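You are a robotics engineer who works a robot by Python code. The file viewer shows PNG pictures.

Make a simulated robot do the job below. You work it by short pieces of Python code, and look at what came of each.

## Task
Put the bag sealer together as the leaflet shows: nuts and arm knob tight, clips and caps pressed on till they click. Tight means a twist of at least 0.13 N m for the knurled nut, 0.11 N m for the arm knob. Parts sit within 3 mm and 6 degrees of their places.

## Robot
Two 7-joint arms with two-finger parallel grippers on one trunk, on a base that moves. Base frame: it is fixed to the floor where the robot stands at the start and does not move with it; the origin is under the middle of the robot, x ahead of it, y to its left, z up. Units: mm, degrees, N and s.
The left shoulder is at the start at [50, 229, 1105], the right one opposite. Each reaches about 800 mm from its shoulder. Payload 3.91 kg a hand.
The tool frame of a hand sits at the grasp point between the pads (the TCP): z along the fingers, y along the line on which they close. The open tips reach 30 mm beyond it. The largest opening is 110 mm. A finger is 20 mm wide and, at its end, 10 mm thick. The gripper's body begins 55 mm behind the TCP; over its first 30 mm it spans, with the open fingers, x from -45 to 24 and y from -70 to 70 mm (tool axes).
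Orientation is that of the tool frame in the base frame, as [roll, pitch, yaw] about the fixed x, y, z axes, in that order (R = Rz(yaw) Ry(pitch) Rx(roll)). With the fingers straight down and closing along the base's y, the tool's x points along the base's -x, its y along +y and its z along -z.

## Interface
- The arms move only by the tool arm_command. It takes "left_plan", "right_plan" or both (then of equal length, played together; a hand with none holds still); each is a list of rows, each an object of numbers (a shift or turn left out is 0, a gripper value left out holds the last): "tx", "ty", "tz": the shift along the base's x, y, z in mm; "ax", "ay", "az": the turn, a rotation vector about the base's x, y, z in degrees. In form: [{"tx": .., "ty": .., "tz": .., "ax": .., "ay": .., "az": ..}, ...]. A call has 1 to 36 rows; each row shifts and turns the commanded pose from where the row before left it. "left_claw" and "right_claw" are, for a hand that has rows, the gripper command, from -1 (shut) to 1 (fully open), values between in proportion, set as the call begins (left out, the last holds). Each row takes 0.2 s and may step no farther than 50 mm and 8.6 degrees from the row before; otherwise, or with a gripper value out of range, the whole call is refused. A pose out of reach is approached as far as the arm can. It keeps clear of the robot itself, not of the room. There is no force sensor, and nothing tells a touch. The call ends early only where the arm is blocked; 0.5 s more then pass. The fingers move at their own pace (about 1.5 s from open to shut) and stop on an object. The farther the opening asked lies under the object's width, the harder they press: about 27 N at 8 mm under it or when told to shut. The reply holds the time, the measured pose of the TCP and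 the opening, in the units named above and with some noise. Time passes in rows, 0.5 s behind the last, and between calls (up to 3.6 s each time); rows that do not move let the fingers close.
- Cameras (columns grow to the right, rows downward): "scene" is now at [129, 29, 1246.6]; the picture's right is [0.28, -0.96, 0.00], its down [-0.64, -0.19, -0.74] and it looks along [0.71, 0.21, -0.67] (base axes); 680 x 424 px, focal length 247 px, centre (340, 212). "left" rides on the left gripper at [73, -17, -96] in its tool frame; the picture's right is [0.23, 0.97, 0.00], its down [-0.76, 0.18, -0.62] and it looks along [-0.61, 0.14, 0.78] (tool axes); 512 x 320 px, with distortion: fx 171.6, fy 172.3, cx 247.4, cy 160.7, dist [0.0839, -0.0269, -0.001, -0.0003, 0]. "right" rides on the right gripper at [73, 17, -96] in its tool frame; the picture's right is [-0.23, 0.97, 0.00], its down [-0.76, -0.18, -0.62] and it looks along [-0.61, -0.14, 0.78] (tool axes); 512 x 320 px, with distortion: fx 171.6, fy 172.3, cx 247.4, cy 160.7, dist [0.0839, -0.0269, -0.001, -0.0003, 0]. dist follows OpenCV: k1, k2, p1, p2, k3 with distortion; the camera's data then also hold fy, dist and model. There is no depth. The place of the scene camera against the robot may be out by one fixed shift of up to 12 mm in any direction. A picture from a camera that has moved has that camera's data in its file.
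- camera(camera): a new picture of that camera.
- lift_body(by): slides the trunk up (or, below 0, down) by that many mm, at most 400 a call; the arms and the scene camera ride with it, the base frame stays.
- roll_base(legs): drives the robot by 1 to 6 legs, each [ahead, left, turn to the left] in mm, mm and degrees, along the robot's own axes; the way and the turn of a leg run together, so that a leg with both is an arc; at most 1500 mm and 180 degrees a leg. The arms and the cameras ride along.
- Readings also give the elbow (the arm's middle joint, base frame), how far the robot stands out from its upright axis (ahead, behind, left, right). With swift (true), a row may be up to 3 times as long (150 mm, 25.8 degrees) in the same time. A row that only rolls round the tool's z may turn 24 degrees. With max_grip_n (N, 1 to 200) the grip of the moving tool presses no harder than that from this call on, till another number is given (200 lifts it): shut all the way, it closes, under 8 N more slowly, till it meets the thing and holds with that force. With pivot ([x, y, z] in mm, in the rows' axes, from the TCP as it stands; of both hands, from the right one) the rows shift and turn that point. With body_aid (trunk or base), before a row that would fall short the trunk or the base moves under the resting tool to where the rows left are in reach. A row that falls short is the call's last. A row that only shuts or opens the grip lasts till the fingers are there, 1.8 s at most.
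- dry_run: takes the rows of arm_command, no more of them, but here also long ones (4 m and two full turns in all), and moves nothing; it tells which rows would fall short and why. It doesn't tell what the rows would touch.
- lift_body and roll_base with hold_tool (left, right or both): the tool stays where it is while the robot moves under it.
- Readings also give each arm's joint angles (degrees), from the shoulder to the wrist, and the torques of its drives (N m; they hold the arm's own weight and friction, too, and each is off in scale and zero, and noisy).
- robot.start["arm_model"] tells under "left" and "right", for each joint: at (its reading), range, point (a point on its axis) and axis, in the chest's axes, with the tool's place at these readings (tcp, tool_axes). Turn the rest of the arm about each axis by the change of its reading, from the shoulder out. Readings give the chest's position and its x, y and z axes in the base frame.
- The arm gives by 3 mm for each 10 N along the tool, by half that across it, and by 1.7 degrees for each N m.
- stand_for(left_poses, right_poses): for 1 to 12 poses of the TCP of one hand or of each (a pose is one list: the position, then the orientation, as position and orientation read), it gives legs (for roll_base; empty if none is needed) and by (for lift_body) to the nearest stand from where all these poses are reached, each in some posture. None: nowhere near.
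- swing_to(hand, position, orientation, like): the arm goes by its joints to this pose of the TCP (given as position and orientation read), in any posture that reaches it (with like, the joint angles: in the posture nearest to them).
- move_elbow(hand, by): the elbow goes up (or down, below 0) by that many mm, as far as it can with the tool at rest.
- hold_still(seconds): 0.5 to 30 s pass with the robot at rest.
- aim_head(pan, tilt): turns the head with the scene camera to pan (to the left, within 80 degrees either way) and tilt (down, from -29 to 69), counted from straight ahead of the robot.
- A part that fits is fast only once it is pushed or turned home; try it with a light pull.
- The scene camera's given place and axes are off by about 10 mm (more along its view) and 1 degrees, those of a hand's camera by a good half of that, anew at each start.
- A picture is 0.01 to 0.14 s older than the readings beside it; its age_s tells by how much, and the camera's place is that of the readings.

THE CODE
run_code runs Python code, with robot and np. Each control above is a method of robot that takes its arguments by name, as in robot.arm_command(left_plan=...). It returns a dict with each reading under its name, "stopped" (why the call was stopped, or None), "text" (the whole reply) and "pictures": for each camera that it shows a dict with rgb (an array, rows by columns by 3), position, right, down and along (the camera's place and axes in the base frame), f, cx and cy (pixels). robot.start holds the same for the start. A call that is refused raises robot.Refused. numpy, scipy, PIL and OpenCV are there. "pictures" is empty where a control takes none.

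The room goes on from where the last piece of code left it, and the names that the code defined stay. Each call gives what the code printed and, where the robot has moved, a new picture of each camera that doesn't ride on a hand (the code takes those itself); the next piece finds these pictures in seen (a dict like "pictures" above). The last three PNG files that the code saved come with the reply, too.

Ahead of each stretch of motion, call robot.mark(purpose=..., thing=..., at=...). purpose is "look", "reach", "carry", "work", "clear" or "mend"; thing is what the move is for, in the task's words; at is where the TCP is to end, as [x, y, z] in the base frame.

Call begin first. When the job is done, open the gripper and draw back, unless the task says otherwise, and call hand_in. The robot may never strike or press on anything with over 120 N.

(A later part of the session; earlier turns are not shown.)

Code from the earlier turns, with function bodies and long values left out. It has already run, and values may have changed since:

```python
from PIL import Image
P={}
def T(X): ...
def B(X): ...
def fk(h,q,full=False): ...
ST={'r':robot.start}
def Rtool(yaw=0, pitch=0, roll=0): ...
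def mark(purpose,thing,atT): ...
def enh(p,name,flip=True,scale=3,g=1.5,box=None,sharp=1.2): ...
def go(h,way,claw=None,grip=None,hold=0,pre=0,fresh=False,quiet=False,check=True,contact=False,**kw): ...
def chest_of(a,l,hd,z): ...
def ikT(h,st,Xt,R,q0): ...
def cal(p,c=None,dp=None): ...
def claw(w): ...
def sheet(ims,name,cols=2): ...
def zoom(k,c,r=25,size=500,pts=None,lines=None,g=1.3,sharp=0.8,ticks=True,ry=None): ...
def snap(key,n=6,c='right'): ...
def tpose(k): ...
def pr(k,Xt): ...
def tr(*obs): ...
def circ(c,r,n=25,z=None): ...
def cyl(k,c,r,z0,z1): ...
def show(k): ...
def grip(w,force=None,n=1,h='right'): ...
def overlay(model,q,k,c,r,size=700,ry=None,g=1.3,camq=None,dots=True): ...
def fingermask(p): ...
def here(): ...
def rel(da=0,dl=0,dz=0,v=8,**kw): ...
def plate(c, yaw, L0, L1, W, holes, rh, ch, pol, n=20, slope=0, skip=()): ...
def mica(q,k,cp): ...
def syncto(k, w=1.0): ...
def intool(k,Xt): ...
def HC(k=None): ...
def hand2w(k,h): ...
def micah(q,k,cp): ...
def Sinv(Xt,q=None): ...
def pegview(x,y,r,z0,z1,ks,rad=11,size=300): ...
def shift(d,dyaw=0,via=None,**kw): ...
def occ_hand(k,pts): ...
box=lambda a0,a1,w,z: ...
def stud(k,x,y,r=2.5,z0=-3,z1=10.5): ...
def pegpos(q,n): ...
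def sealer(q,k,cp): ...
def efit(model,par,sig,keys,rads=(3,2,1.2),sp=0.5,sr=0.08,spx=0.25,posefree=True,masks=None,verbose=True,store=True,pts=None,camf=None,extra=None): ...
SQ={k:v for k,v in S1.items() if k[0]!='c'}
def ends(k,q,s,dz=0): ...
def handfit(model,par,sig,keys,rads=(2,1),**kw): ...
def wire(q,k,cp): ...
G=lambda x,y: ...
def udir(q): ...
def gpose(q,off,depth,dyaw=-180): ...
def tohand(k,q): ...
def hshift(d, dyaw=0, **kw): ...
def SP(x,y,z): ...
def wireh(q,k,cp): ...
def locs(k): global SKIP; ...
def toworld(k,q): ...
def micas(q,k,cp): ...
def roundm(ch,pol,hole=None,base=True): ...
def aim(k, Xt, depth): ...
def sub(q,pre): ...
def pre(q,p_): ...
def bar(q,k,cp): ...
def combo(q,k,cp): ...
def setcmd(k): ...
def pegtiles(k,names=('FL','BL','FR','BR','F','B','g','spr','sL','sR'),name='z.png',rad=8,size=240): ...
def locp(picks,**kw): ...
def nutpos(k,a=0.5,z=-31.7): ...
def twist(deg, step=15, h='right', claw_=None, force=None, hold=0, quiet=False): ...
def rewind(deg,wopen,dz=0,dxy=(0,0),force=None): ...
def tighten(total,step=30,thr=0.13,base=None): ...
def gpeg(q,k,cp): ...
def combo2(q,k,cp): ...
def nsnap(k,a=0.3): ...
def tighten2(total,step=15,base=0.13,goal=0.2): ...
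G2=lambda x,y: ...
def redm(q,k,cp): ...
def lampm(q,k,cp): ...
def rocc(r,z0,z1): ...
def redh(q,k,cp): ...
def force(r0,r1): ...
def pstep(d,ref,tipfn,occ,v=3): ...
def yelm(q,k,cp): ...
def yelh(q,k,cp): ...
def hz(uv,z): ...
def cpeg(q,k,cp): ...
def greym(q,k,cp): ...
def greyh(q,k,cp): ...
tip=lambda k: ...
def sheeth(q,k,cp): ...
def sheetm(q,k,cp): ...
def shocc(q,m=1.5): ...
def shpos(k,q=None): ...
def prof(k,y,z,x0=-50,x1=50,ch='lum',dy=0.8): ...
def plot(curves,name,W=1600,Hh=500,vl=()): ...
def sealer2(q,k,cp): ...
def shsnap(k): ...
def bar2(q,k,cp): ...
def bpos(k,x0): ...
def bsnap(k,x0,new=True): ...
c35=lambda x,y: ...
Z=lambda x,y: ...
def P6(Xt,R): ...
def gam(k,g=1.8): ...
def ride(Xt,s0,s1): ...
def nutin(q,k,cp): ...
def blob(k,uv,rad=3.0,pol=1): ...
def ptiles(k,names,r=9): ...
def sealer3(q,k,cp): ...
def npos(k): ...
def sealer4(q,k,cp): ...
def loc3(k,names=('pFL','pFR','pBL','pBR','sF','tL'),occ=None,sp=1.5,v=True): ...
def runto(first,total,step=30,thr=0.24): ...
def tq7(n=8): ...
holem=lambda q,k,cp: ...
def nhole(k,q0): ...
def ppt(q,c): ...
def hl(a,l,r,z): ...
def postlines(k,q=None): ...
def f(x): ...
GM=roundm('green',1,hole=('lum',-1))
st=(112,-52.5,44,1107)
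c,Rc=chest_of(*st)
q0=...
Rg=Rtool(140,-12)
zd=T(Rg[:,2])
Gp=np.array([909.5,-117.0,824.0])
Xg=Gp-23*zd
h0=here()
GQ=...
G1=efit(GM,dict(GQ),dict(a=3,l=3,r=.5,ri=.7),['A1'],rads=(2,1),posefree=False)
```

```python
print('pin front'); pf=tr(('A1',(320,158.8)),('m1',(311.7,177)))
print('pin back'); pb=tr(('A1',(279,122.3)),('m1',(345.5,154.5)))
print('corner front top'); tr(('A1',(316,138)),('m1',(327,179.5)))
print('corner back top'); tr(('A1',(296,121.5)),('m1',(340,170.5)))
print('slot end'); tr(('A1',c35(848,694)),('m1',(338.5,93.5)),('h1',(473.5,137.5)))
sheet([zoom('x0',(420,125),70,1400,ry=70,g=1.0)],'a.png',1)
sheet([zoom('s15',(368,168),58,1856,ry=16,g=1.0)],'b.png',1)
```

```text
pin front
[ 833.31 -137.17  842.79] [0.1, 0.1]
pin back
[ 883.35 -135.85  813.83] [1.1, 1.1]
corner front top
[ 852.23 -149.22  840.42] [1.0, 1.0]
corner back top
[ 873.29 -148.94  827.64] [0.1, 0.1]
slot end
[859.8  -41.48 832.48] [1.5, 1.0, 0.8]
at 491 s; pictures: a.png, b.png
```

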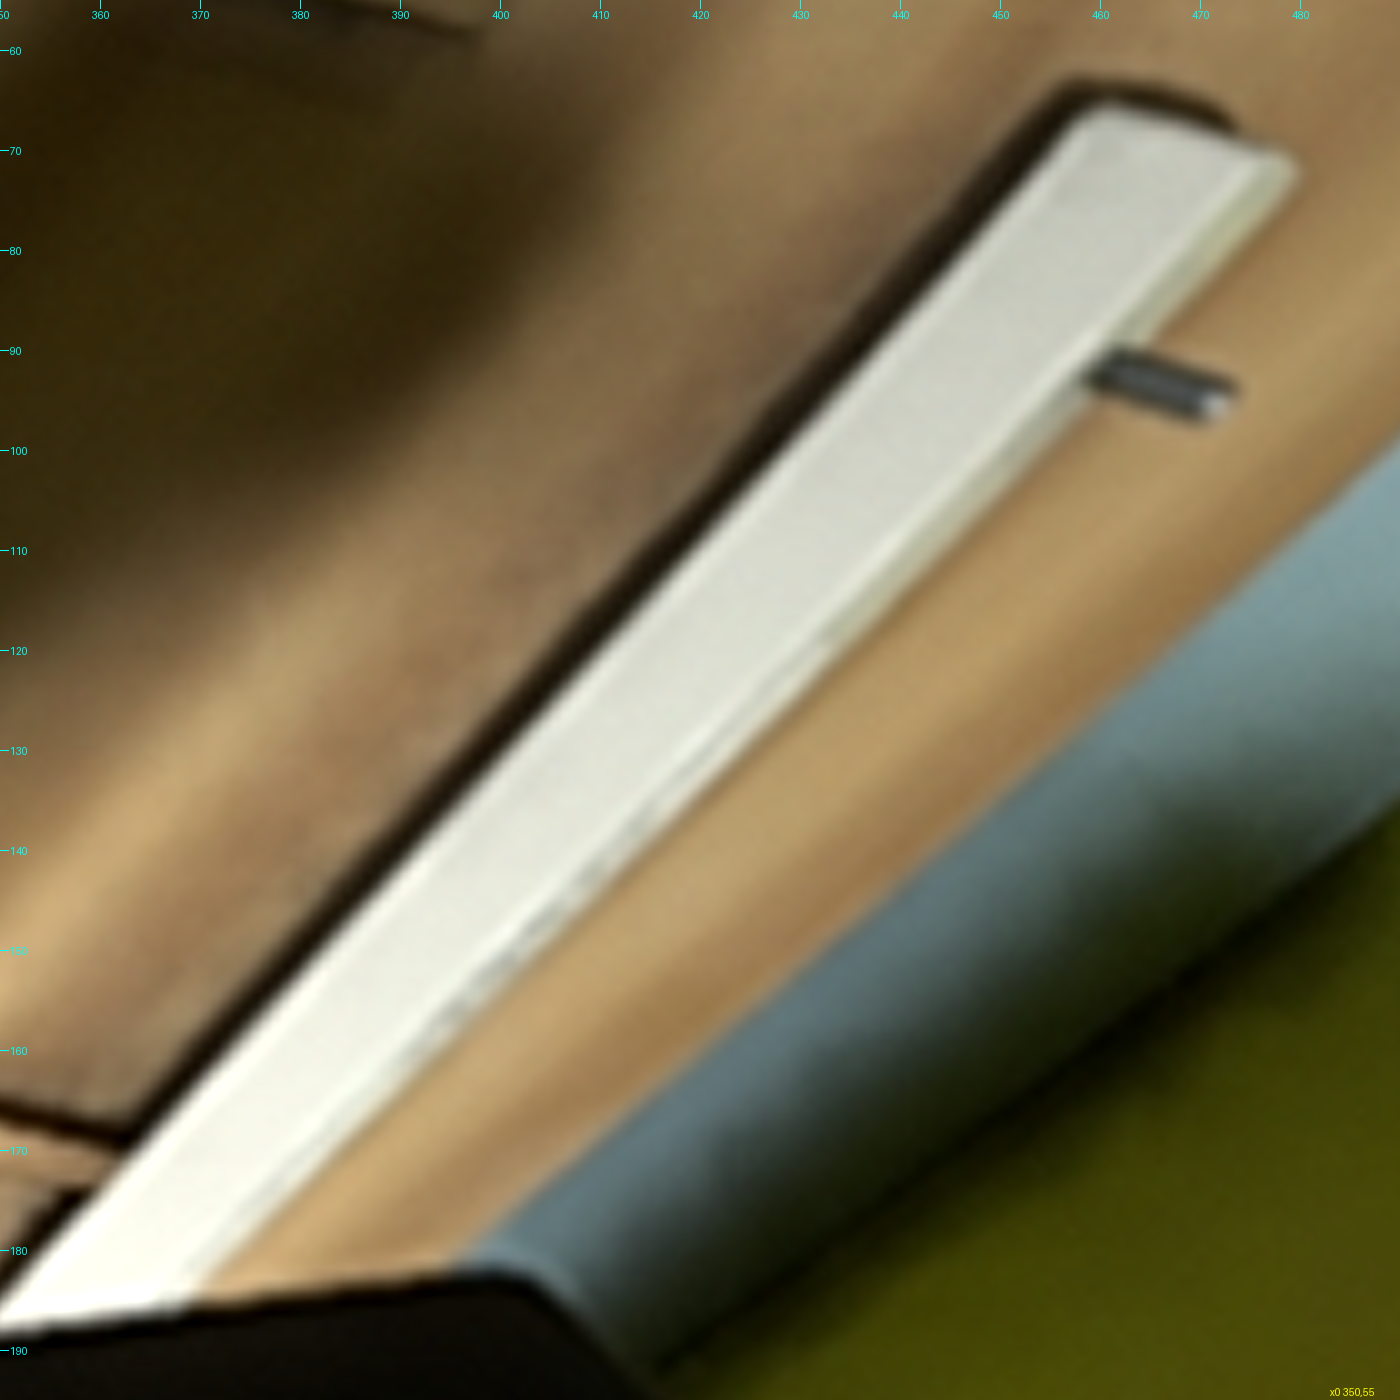

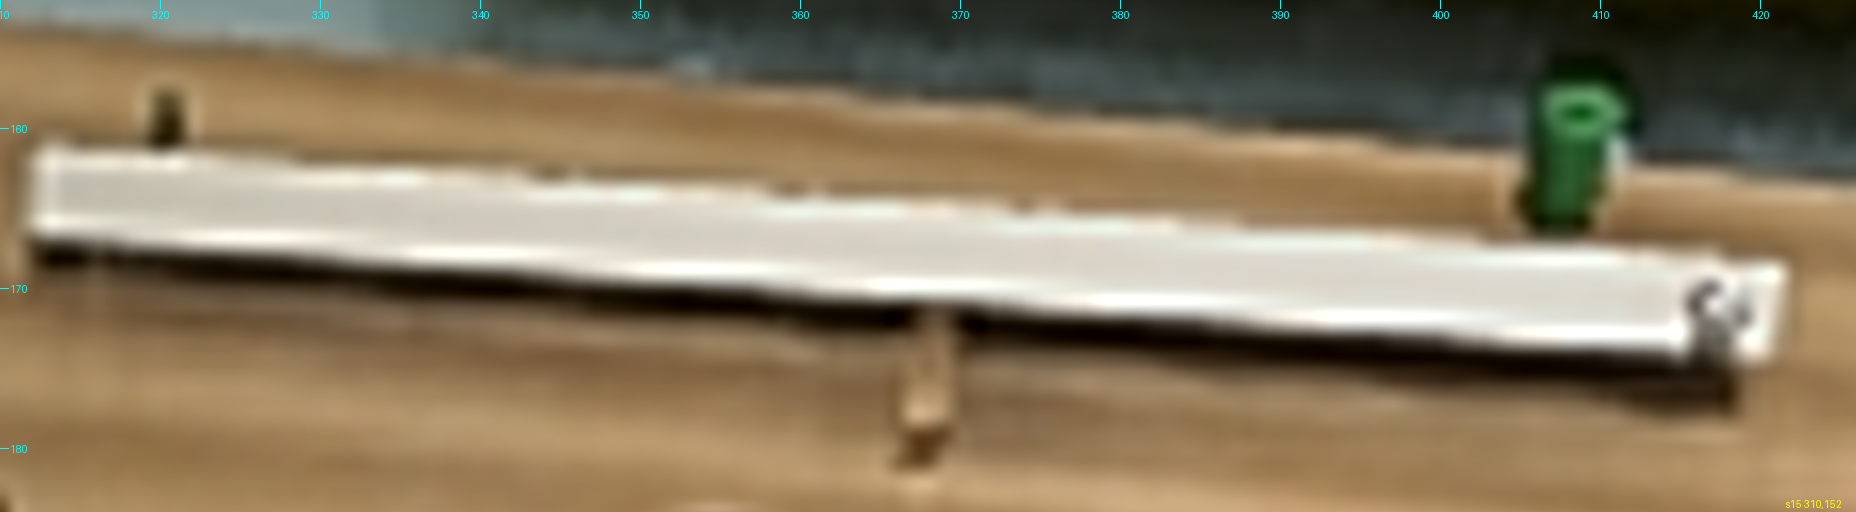

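```python
X1,R1=tpose('A1'); Gp=np.array([G1['a'],G1['l'],824.3]); d=Gp-23*T(R1[:,2])-T(X1); print(d)
r0=ST['r']
shift(d,via=[d[0],d[1],-18],v=14,blend=8,claw=claw(24)); print(force(r0,ST['r']))
snap('A2'); show('A2')
G2=efit(GM,dict(G1),dict(a=3,l=3,z1=1),['A2'],rads=(2,1),posefree=False); print(intool('A2',[G2['a'],G2['l'],824.3]))
sheet([overlay(GM,G2,'A2',(250,138),30,size=700,g=1.6)],'a.png',1)
```

```text
[  6.57  -0.73 -43.54]
rows 5 err T [-0.55  0.72  1.24] rot [-0.07  0.06 -0.02]
right T [ 908.85 -115.93  848.2 ] zdir [ 0.16 -0.13 -0.98] yaw 140.0 w 24.3 q [71.2, 54.1, -66.4, 43.0, -114.8, 83.8, 71.9]
t 492.1 base [112.07 -52.57] 44.0 chest z 1107.0 stopped None
[-0.36 -0.28  0.31]
A2 TCP [ 907.62 -114.97  847.18] zdir [  9.04  -7.79 -56.04] yaw 139.94 w 24.3 ('cmd-diff', array([-1.78,  1.68,  0.22]))
a=911.94(0.09) l=-117.96(0.09) z1=829.56(0.70)
  A2 21 med 0.15 in 0.81 
[ 0.35 -0.55 23.46]
at 492 s; pictures: scene, a.png
```

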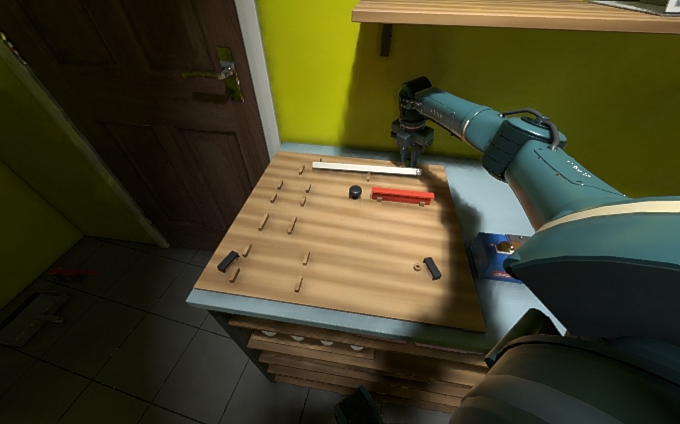

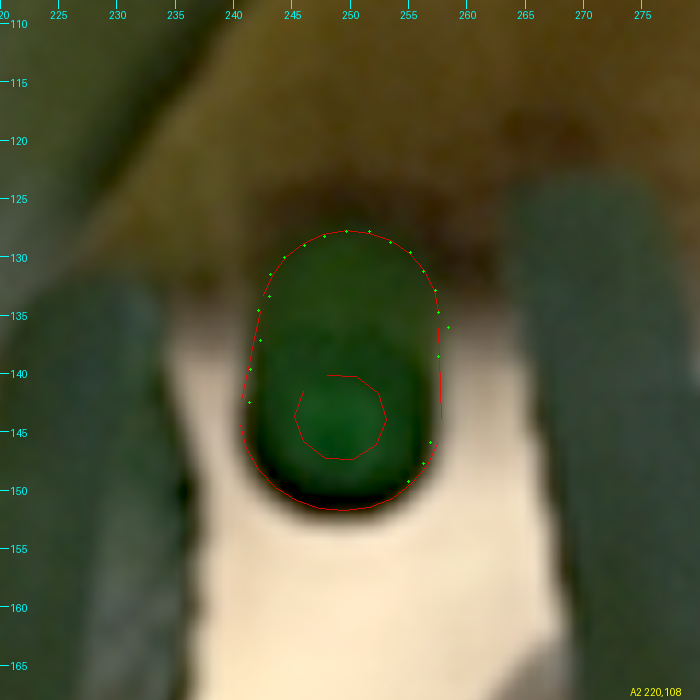

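```python
grip(0,16)
snap('A3'); G3=efit(GM,dict(G2,z1=831.5),dict(a=3,l=3),['A3'],rads=(2,1),posefree=False)
gb=intool('A3',[G3['a'],G3['l'],808.4]); print(gb); gb[1]=0
Rn=Rtool(90.6,-12); Xs=SP(0,123.8,9+9)-T(Rn@gb); print(Xs)
mark('carry','green bumper',Xs-[0,0,20])
h0=here()
go('right',[(B(h0+[-2,0,50]),None,18),(B([690,-200,899]),Rtool(115,-12),32),(B(Xs+[14,8,8]),Rn,26),(B(Xs+[0.5,-2,-0.5]),Rn,10)],hold=1,blend=16)
snap('A4')
def t2w(k,v): X,R=tpose(k); return T(X+R@v)
up=Rn.T@np.array([0,0,1.])
def gocc(k): return [pr(k,np.r_[circ(t2w(k,gb),9),circ(t2w(k,gb+23.3*up),9)])]
loc3('A4',occ=gocc('A4'),names=('pFL','pBL','tL')); print(Sinv(t2w('A4',gb)))
sheet([zoom('A4',(250,130),35,900,lines=cyl('A4',SP(0,123.8,0),3,853.3,863)+cyl('A4',t2w('A4',gb),7,t2w('A4',gb)[2],t2w('A4',gb)[2]+23.3)),overlay(sealer4,SQ,'A4',(250,110),130,size=900,ry=110)],'a.png',2)
```

```text
w 14.1 t 493.1 tq [14.48, 3.99, 5.82, -0.07, -0.11, -0.04, 0.08] None
a=912.08(0.13) l=-118.37(0.15)
  A3 8 med 0.14 in 0.75 
[-2.59 -0.3  39.1 ]
[ 585.33 -253.84  912.07]
rows 19 err T [-1.07  1.65  1.23] rot [-0.    0.1  -0.22]
right T [ 584.76 -254.19  912.8 ] zdir [-0.   -0.21 -0.98] yaw 90.4 w 14.1 q [62.0, 116.6, -72.8, 133.3, -92.3, 86.4, 152.5]
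t 497.0 base [112.11 -52.48] 44.0 chest z 1109.4 stopped None
  A4 14 med 0.17 in 1.00 [ 1.41  0.44  0.05  0.01 -0.02 -0.06]
  pts -0.0,0.2 -0.7,-0.1 0.2,-0.0
A4 TCP [ 586.   -253.57  912.48] zdir [  0.01 -11.91 -56.05] yaw 90.37 w 14.1 ('cmd-diff', array([0.17, 2.28, 0.91]))
[  0.6  124.07  18.41]
at 497 s; pictures: scene, a.png
```

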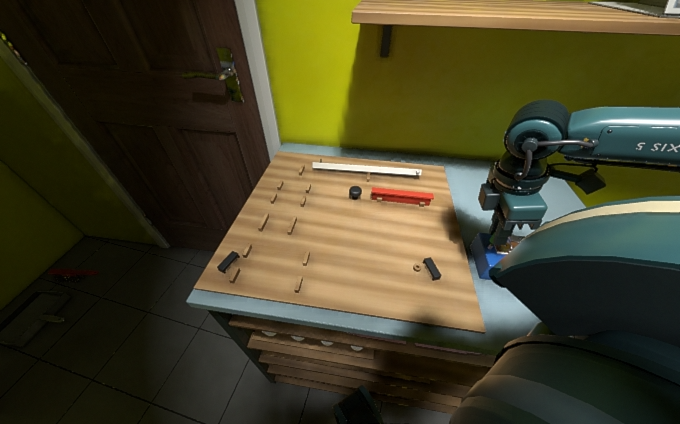

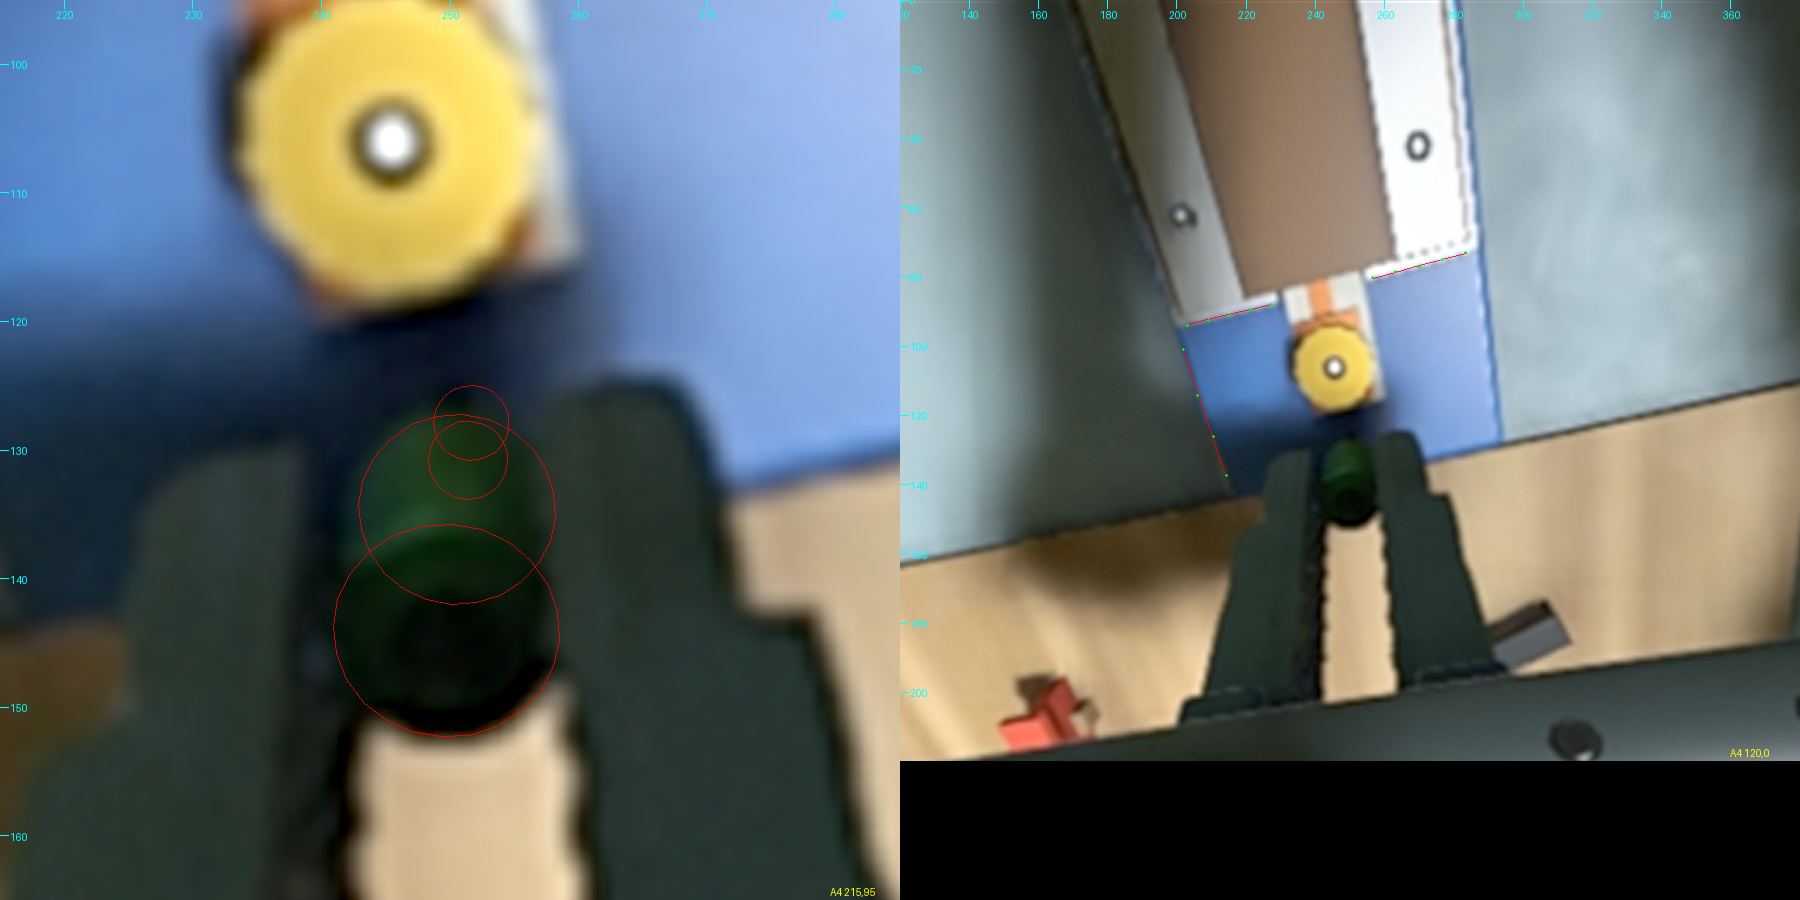

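```python
shift([-0.55,-0.1,-8],via=[-0.55,-0.1,-4],v=4,blend=2,hold=1,quiet=True)
snap('A5'); loc3('A5',occ=gocc('A5'),names=('pFL','pBL','tL')); v=Sinv(t2w('A5',gb)); print(v)
```

```text
A5 14 med 0.08 in 1.00 [ 1.99  1.06  0.12  0.01 -0.02 -0.05]
  pts -0.1,0.1 -1.0,-0.2 0.2,0.1
A5 TCP [ 585.51 -253.59  904.8 ] zdir [ -0.04 -12.04 -56.02] yaw 90.38 w 14.1 ('cmd-diff', array([0.23, 2.35, 1.23]))
[  0.08 123.97  10.75]
at 498 s; pictures: scene
```

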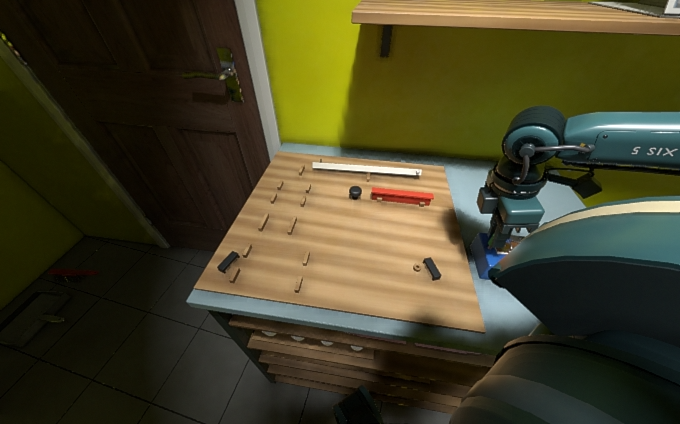

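```python
r0=ST['r']
shift([0,0,-6],v=2.2,contact=True,quiet=True); F_=force(r0,ST['r']); print(F_)
if abs(F_[2])<4:
    shift([0,0,-7.3],v=2.5,contact=True); print(force(r0,ST['r']))
snap('A6'); loc3('A6',occ=gocc('A6'),names=('pFL','pBL','tL')); v=Sinv(t2w('A6',gb)); print(v)
sheet([zoom('A6',(250,130),35,900,g=1.8,lines=cyl('A6',t2w('A6',gb),7,t2w('A6',gb)[2],t2w('A6',gb)[2]+23.3))],'a.png',1)
```

```text
[-0.37  0.7   2.27]
rows 5 err T [-0.14  2.13  2.13] rot [-0.1   0.1  -0.22]
right T [ 585.14 -253.81  892.4 ] zdir [-0.   -0.21 -0.98] yaw 90.4 w 14.1 q [60.3, 115.6, -76.1, 133.1, -95.3, 82.7, 153.7]
t 500.7 base [112.11 -52.48] 44.0 chest z 1109.4 stopped None
[-0.57  0.1   0.87]
  A6 14 med 0.13 in 1.00 [ 1.31  0.52 -0.04 -0.   -0.02 -0.03]
  pts 0.0,0.3 -0.3,0.0 0.4,0.0
A6 TCP [ 585.6  -253.71  892.  ] zdir [ -0.07 -12.07 -56.01] yaw 90.40 w 14.1 ('cmd-diff', array([0.32, 2.23, 1.74]))
[  0.15 123.82  -2.05]
at 501 s; pictures: scene, a.png
```

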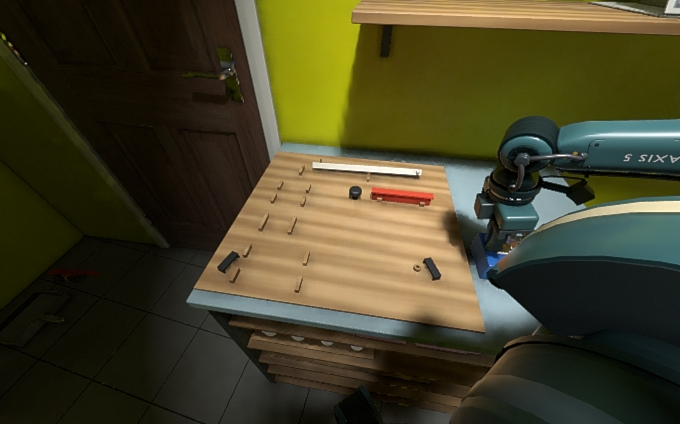

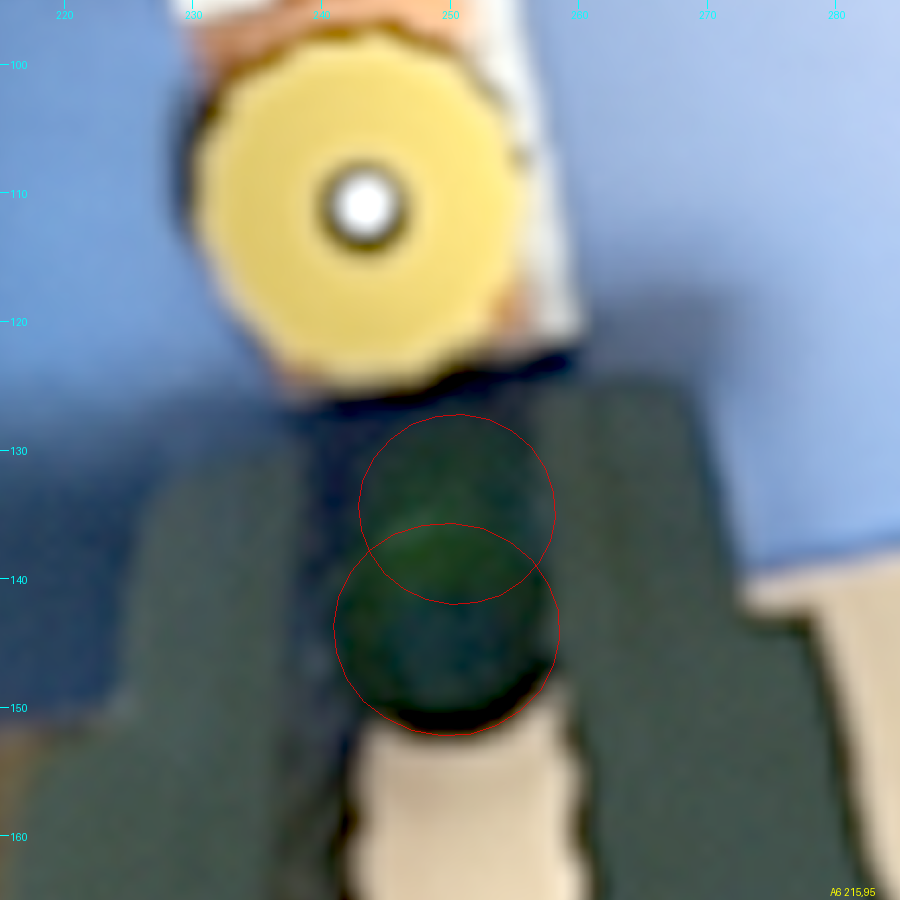

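```python
mark('work','green bumper',here()-[0,0,3])
shift([0,0,-3],v=2,contact=True,quiet=True); print(force(r0,ST['r']))
snap('A7'); loc3('A7',occ=gocc('A7'),names=('pFL','pBL','tL')); print(Sinv(t2w('A7',gb)))
```

```text
[  0.7    1.18 -10.3 ]
  A7 14 med 0.09 in 1.00 [ 0.87 -0.16  0.28 -0.   -0.01 -0.05]
  pts -0.0,0.5 -0.9,-0.4 0.3,0.1
A7 TCP [ 585.4  -253.76  891.58] zdir [  0.07 -12.04 -56.02] yaw 90.39 w 14.1 ('cmd-diff', array([0.11, 2.19, 4.31]))
[  0.03 123.8   -2.48]
at 502 s; pictures: scene
```

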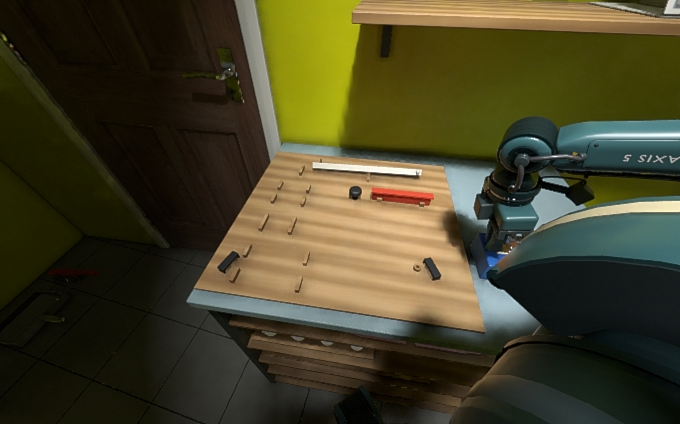

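```python
mark('clear','green bumper',here()+[0,0,45])
shift([0,0,3],v=2,claw=claw(25),hold=1,contact=True,quiet=True)
print('stud top'); tr(('x0',(471.5,95.7)),('x5',c35(1722,706)),('s15',(320.5,157.8)))
ims=[zoom('x5',(470,193),42,900,ry=22,g=1.0),zoom('x4',(160,205),60,900,ry=30,g=1.0),zoom('y3',(475,215),37,900,ry=25,g=1.2),zoom('x1',(255,195),30,900,ry=18,g=1.0)]
sheet(ims,'a.png',2)
for k in P:
    if P[k].get('cam')=='right' and 'st' in P[k]:
        c=cal(P[k]); m=fingermask(P[k]); o=''
        for nm_,X in (('L',[858,165,825.]),('stud',[862,140,835.]),('M',[858,0,830.]),('R',[858,-140,835.])):
            X=np.array(X); d=(B(X)-c['position'])@c['along']; uv=pr(k,[X])[0]; D=np.linalg.norm(B(X)-c['position'])
            if d/D>0.45 and 3<uv[0]<508 and 3<uv[1]<316 and m[int(uv[1]),int(uv[0])]>0 and D<400: o+=' %s%.0f'%(nm_,D)
        if o: print(k,o,end='; ')
```

```text
stud top
[860.39 146.21 837.89] [1.2, 2.0, 2.2]
h1  M234; j1  M249; m1  M186 R247; m2  L269 stud251; m3  stud234; m4  stud236; o1  R247; r1  M233 R220; r2  M206; r3  M207; x0  L348 stud344 M373; z1  L198; z2  L164; z3  L164; A1  R184; A2  R150; A3  R150; A6  R373; A7  R373;
at 503 s; pictures: scene, a.png
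```

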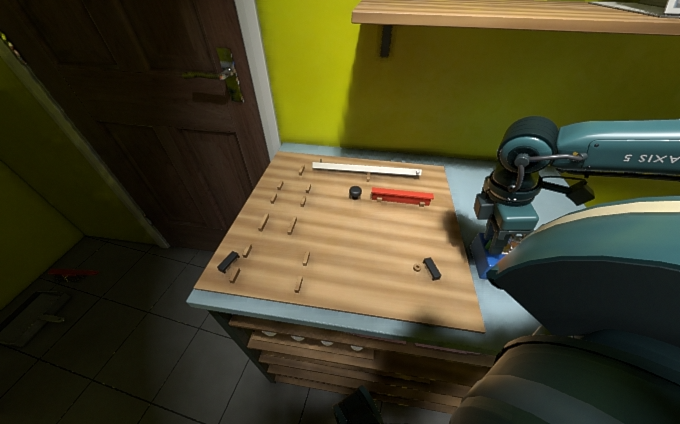

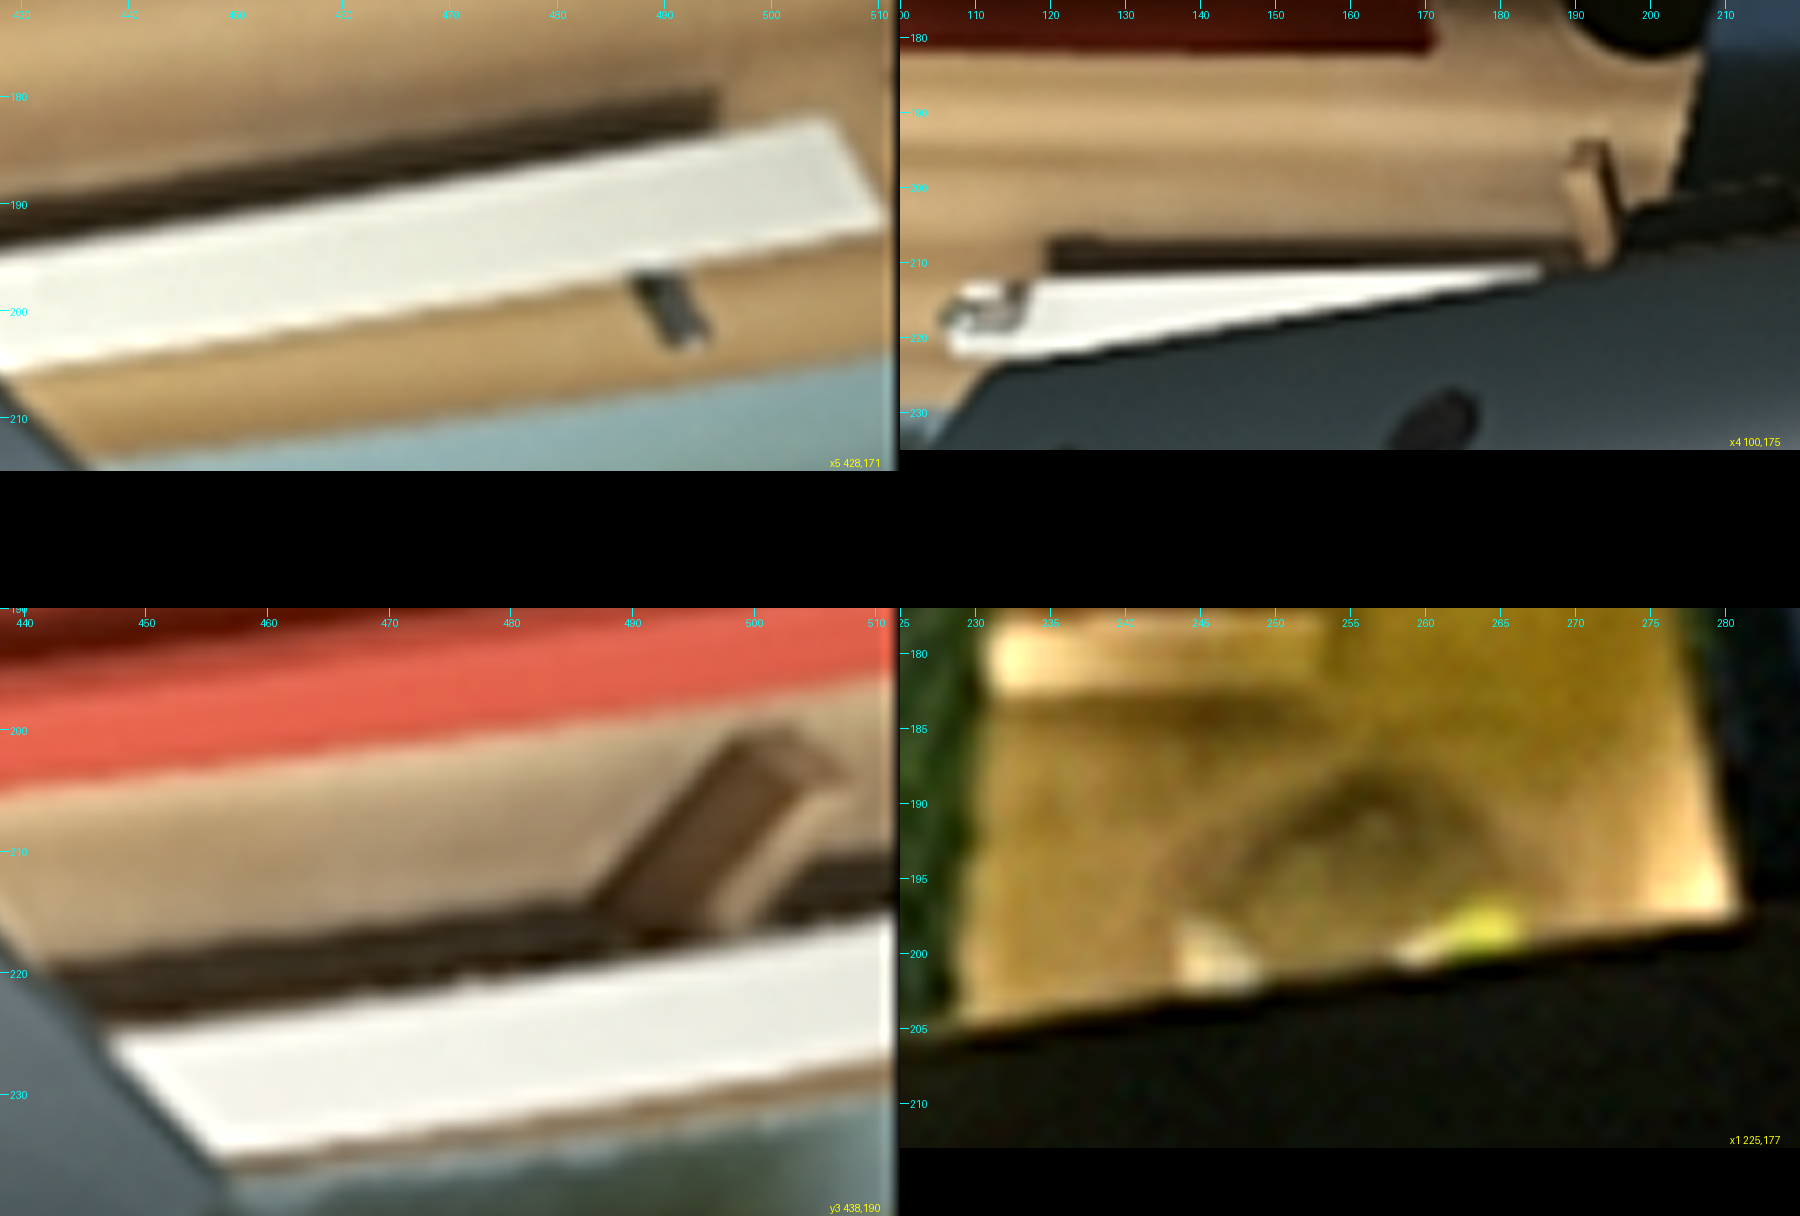

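```python
def gm(k,g=1.1): return Image.fromarray((255*(np.clip(P[k]['rgb']/np.percentile(P[k]['rgb'],99.7),0,1))**(1/g)).astype(np.uint8)).resize((922,576),Image.BICUBIC)
sheet([gm(k) for k in('m2','m3','r1','r2','z1','z2','A2','j1')],'a.png',2)
```

```text
at 503 s; pictures: none, as the robot has not moved
```

```python
sheet([gm(k) for k in('m2','m3','r1','r2')],'a.png',2); sheet([gm(k) for k in('z1','z2','A2','j1')],'b.png',2)
```

```text
at 503 s; pictures: a.png, b.png
```

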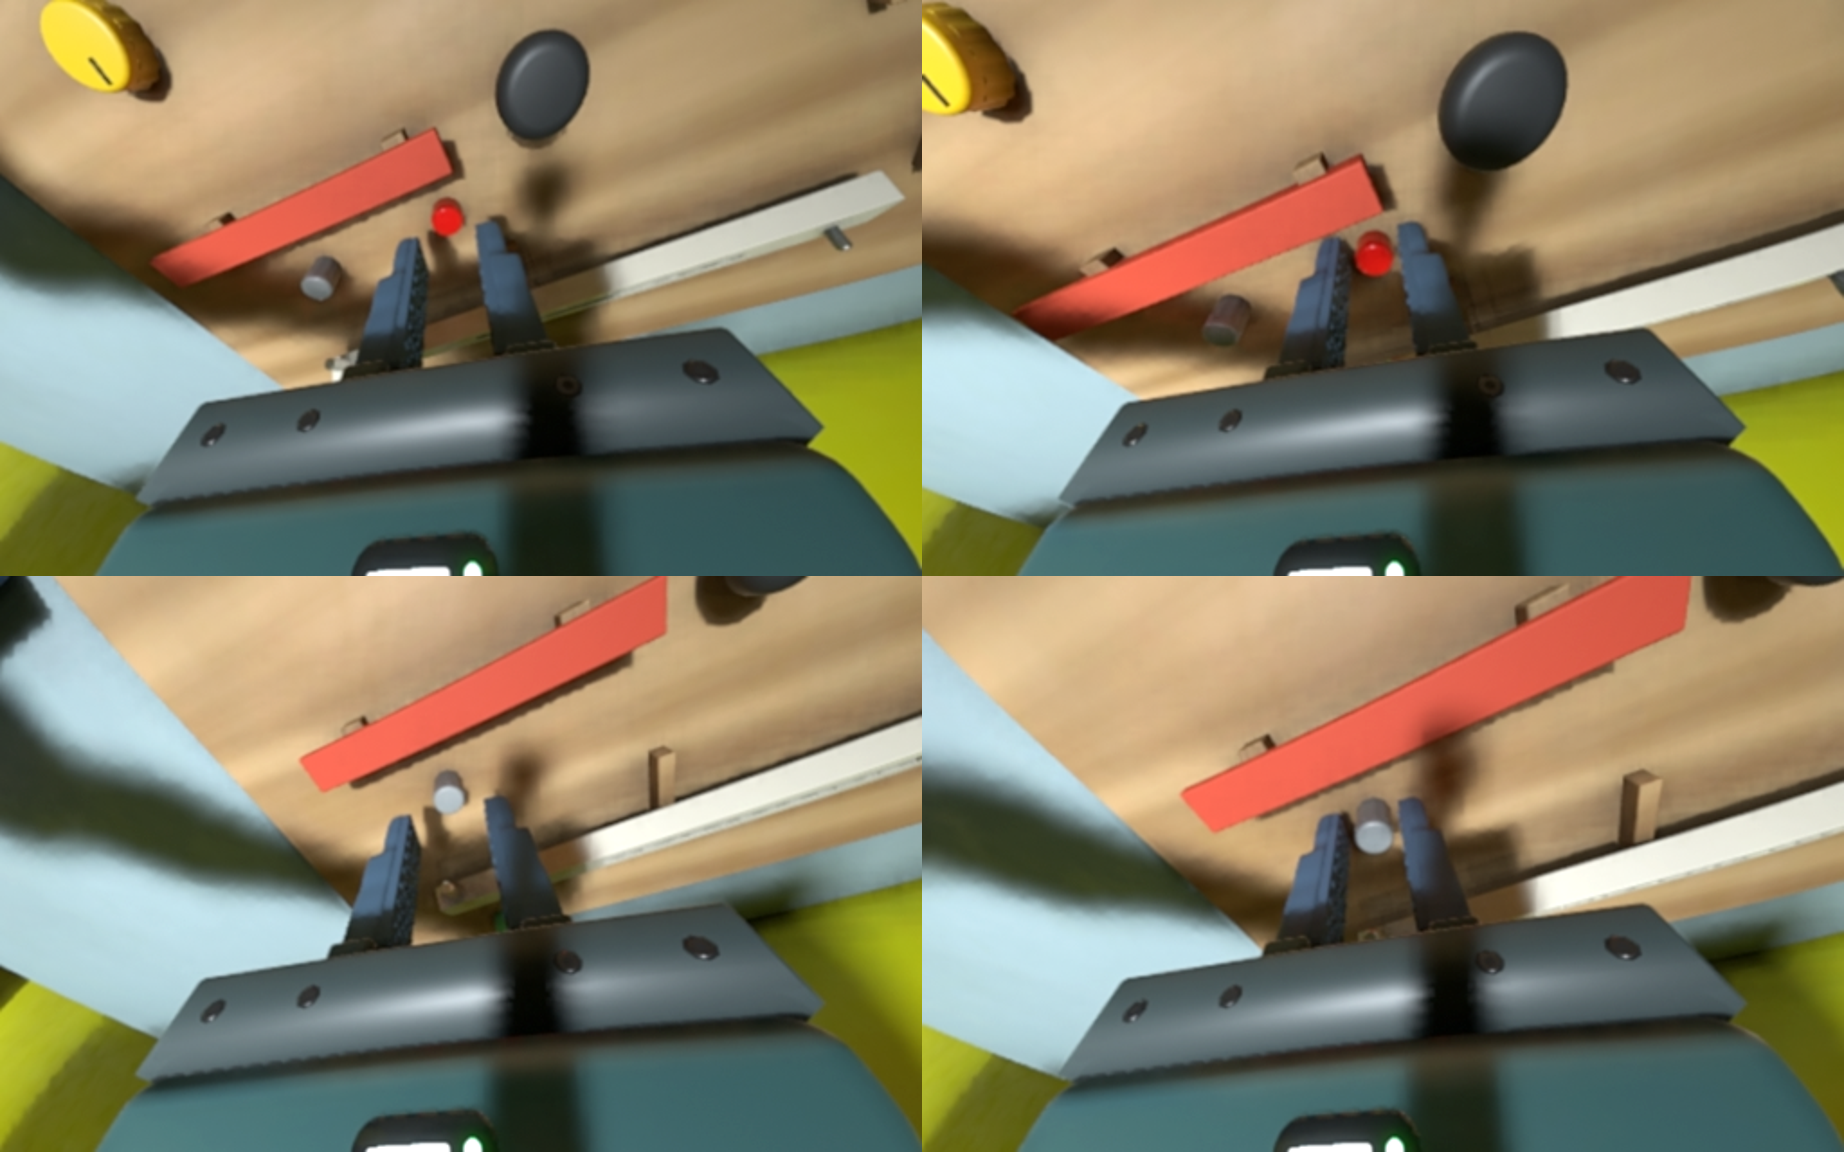

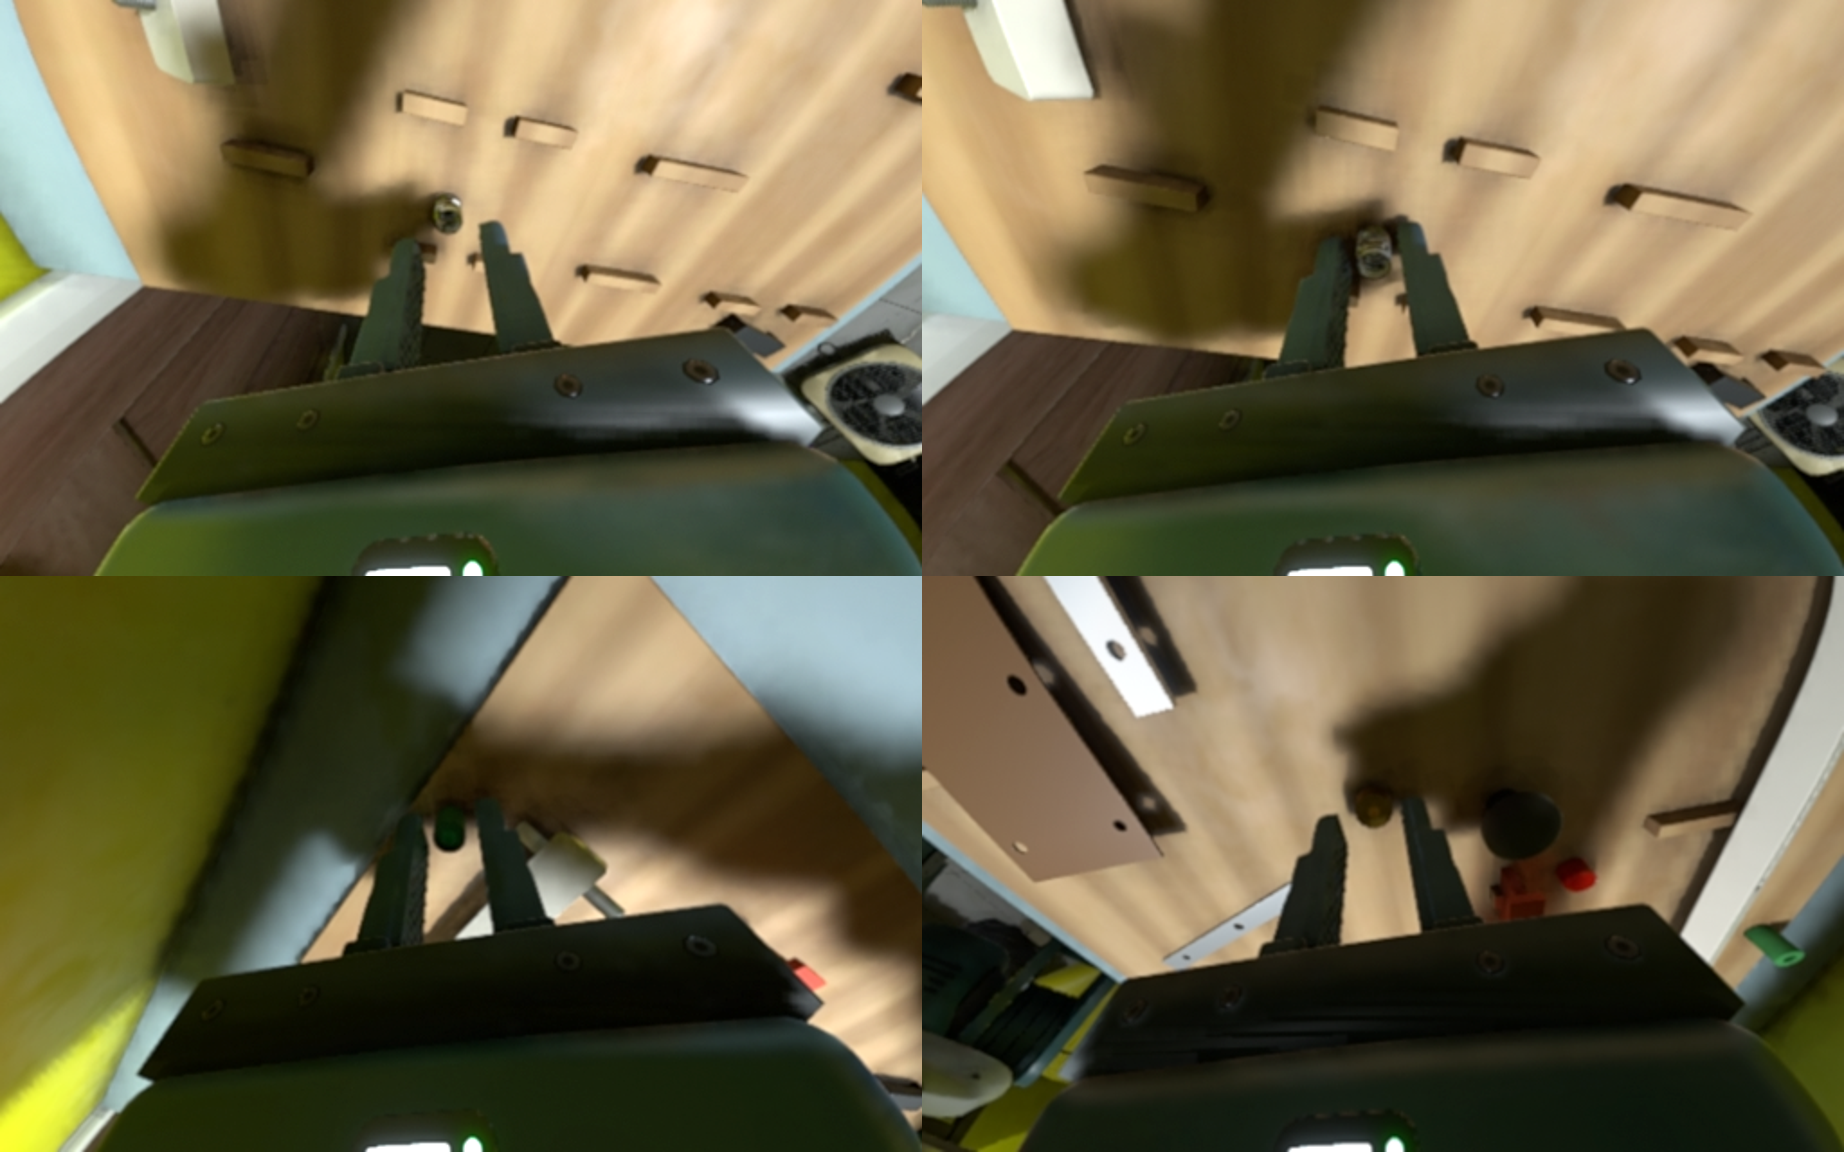

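```python
sheet([zoom('m2',(478,118),30,900,g=1.0),zoom('z1',(98,30),38,900,ry=30,g=1.0),zoom('z2',(52,32),50,900,ry=32,g=1.0),zoom('A2',(315,162),35,900,ry=30,g=1.3)],'a.png',2)
```

```text
at 503 s; pictures: a.png
```

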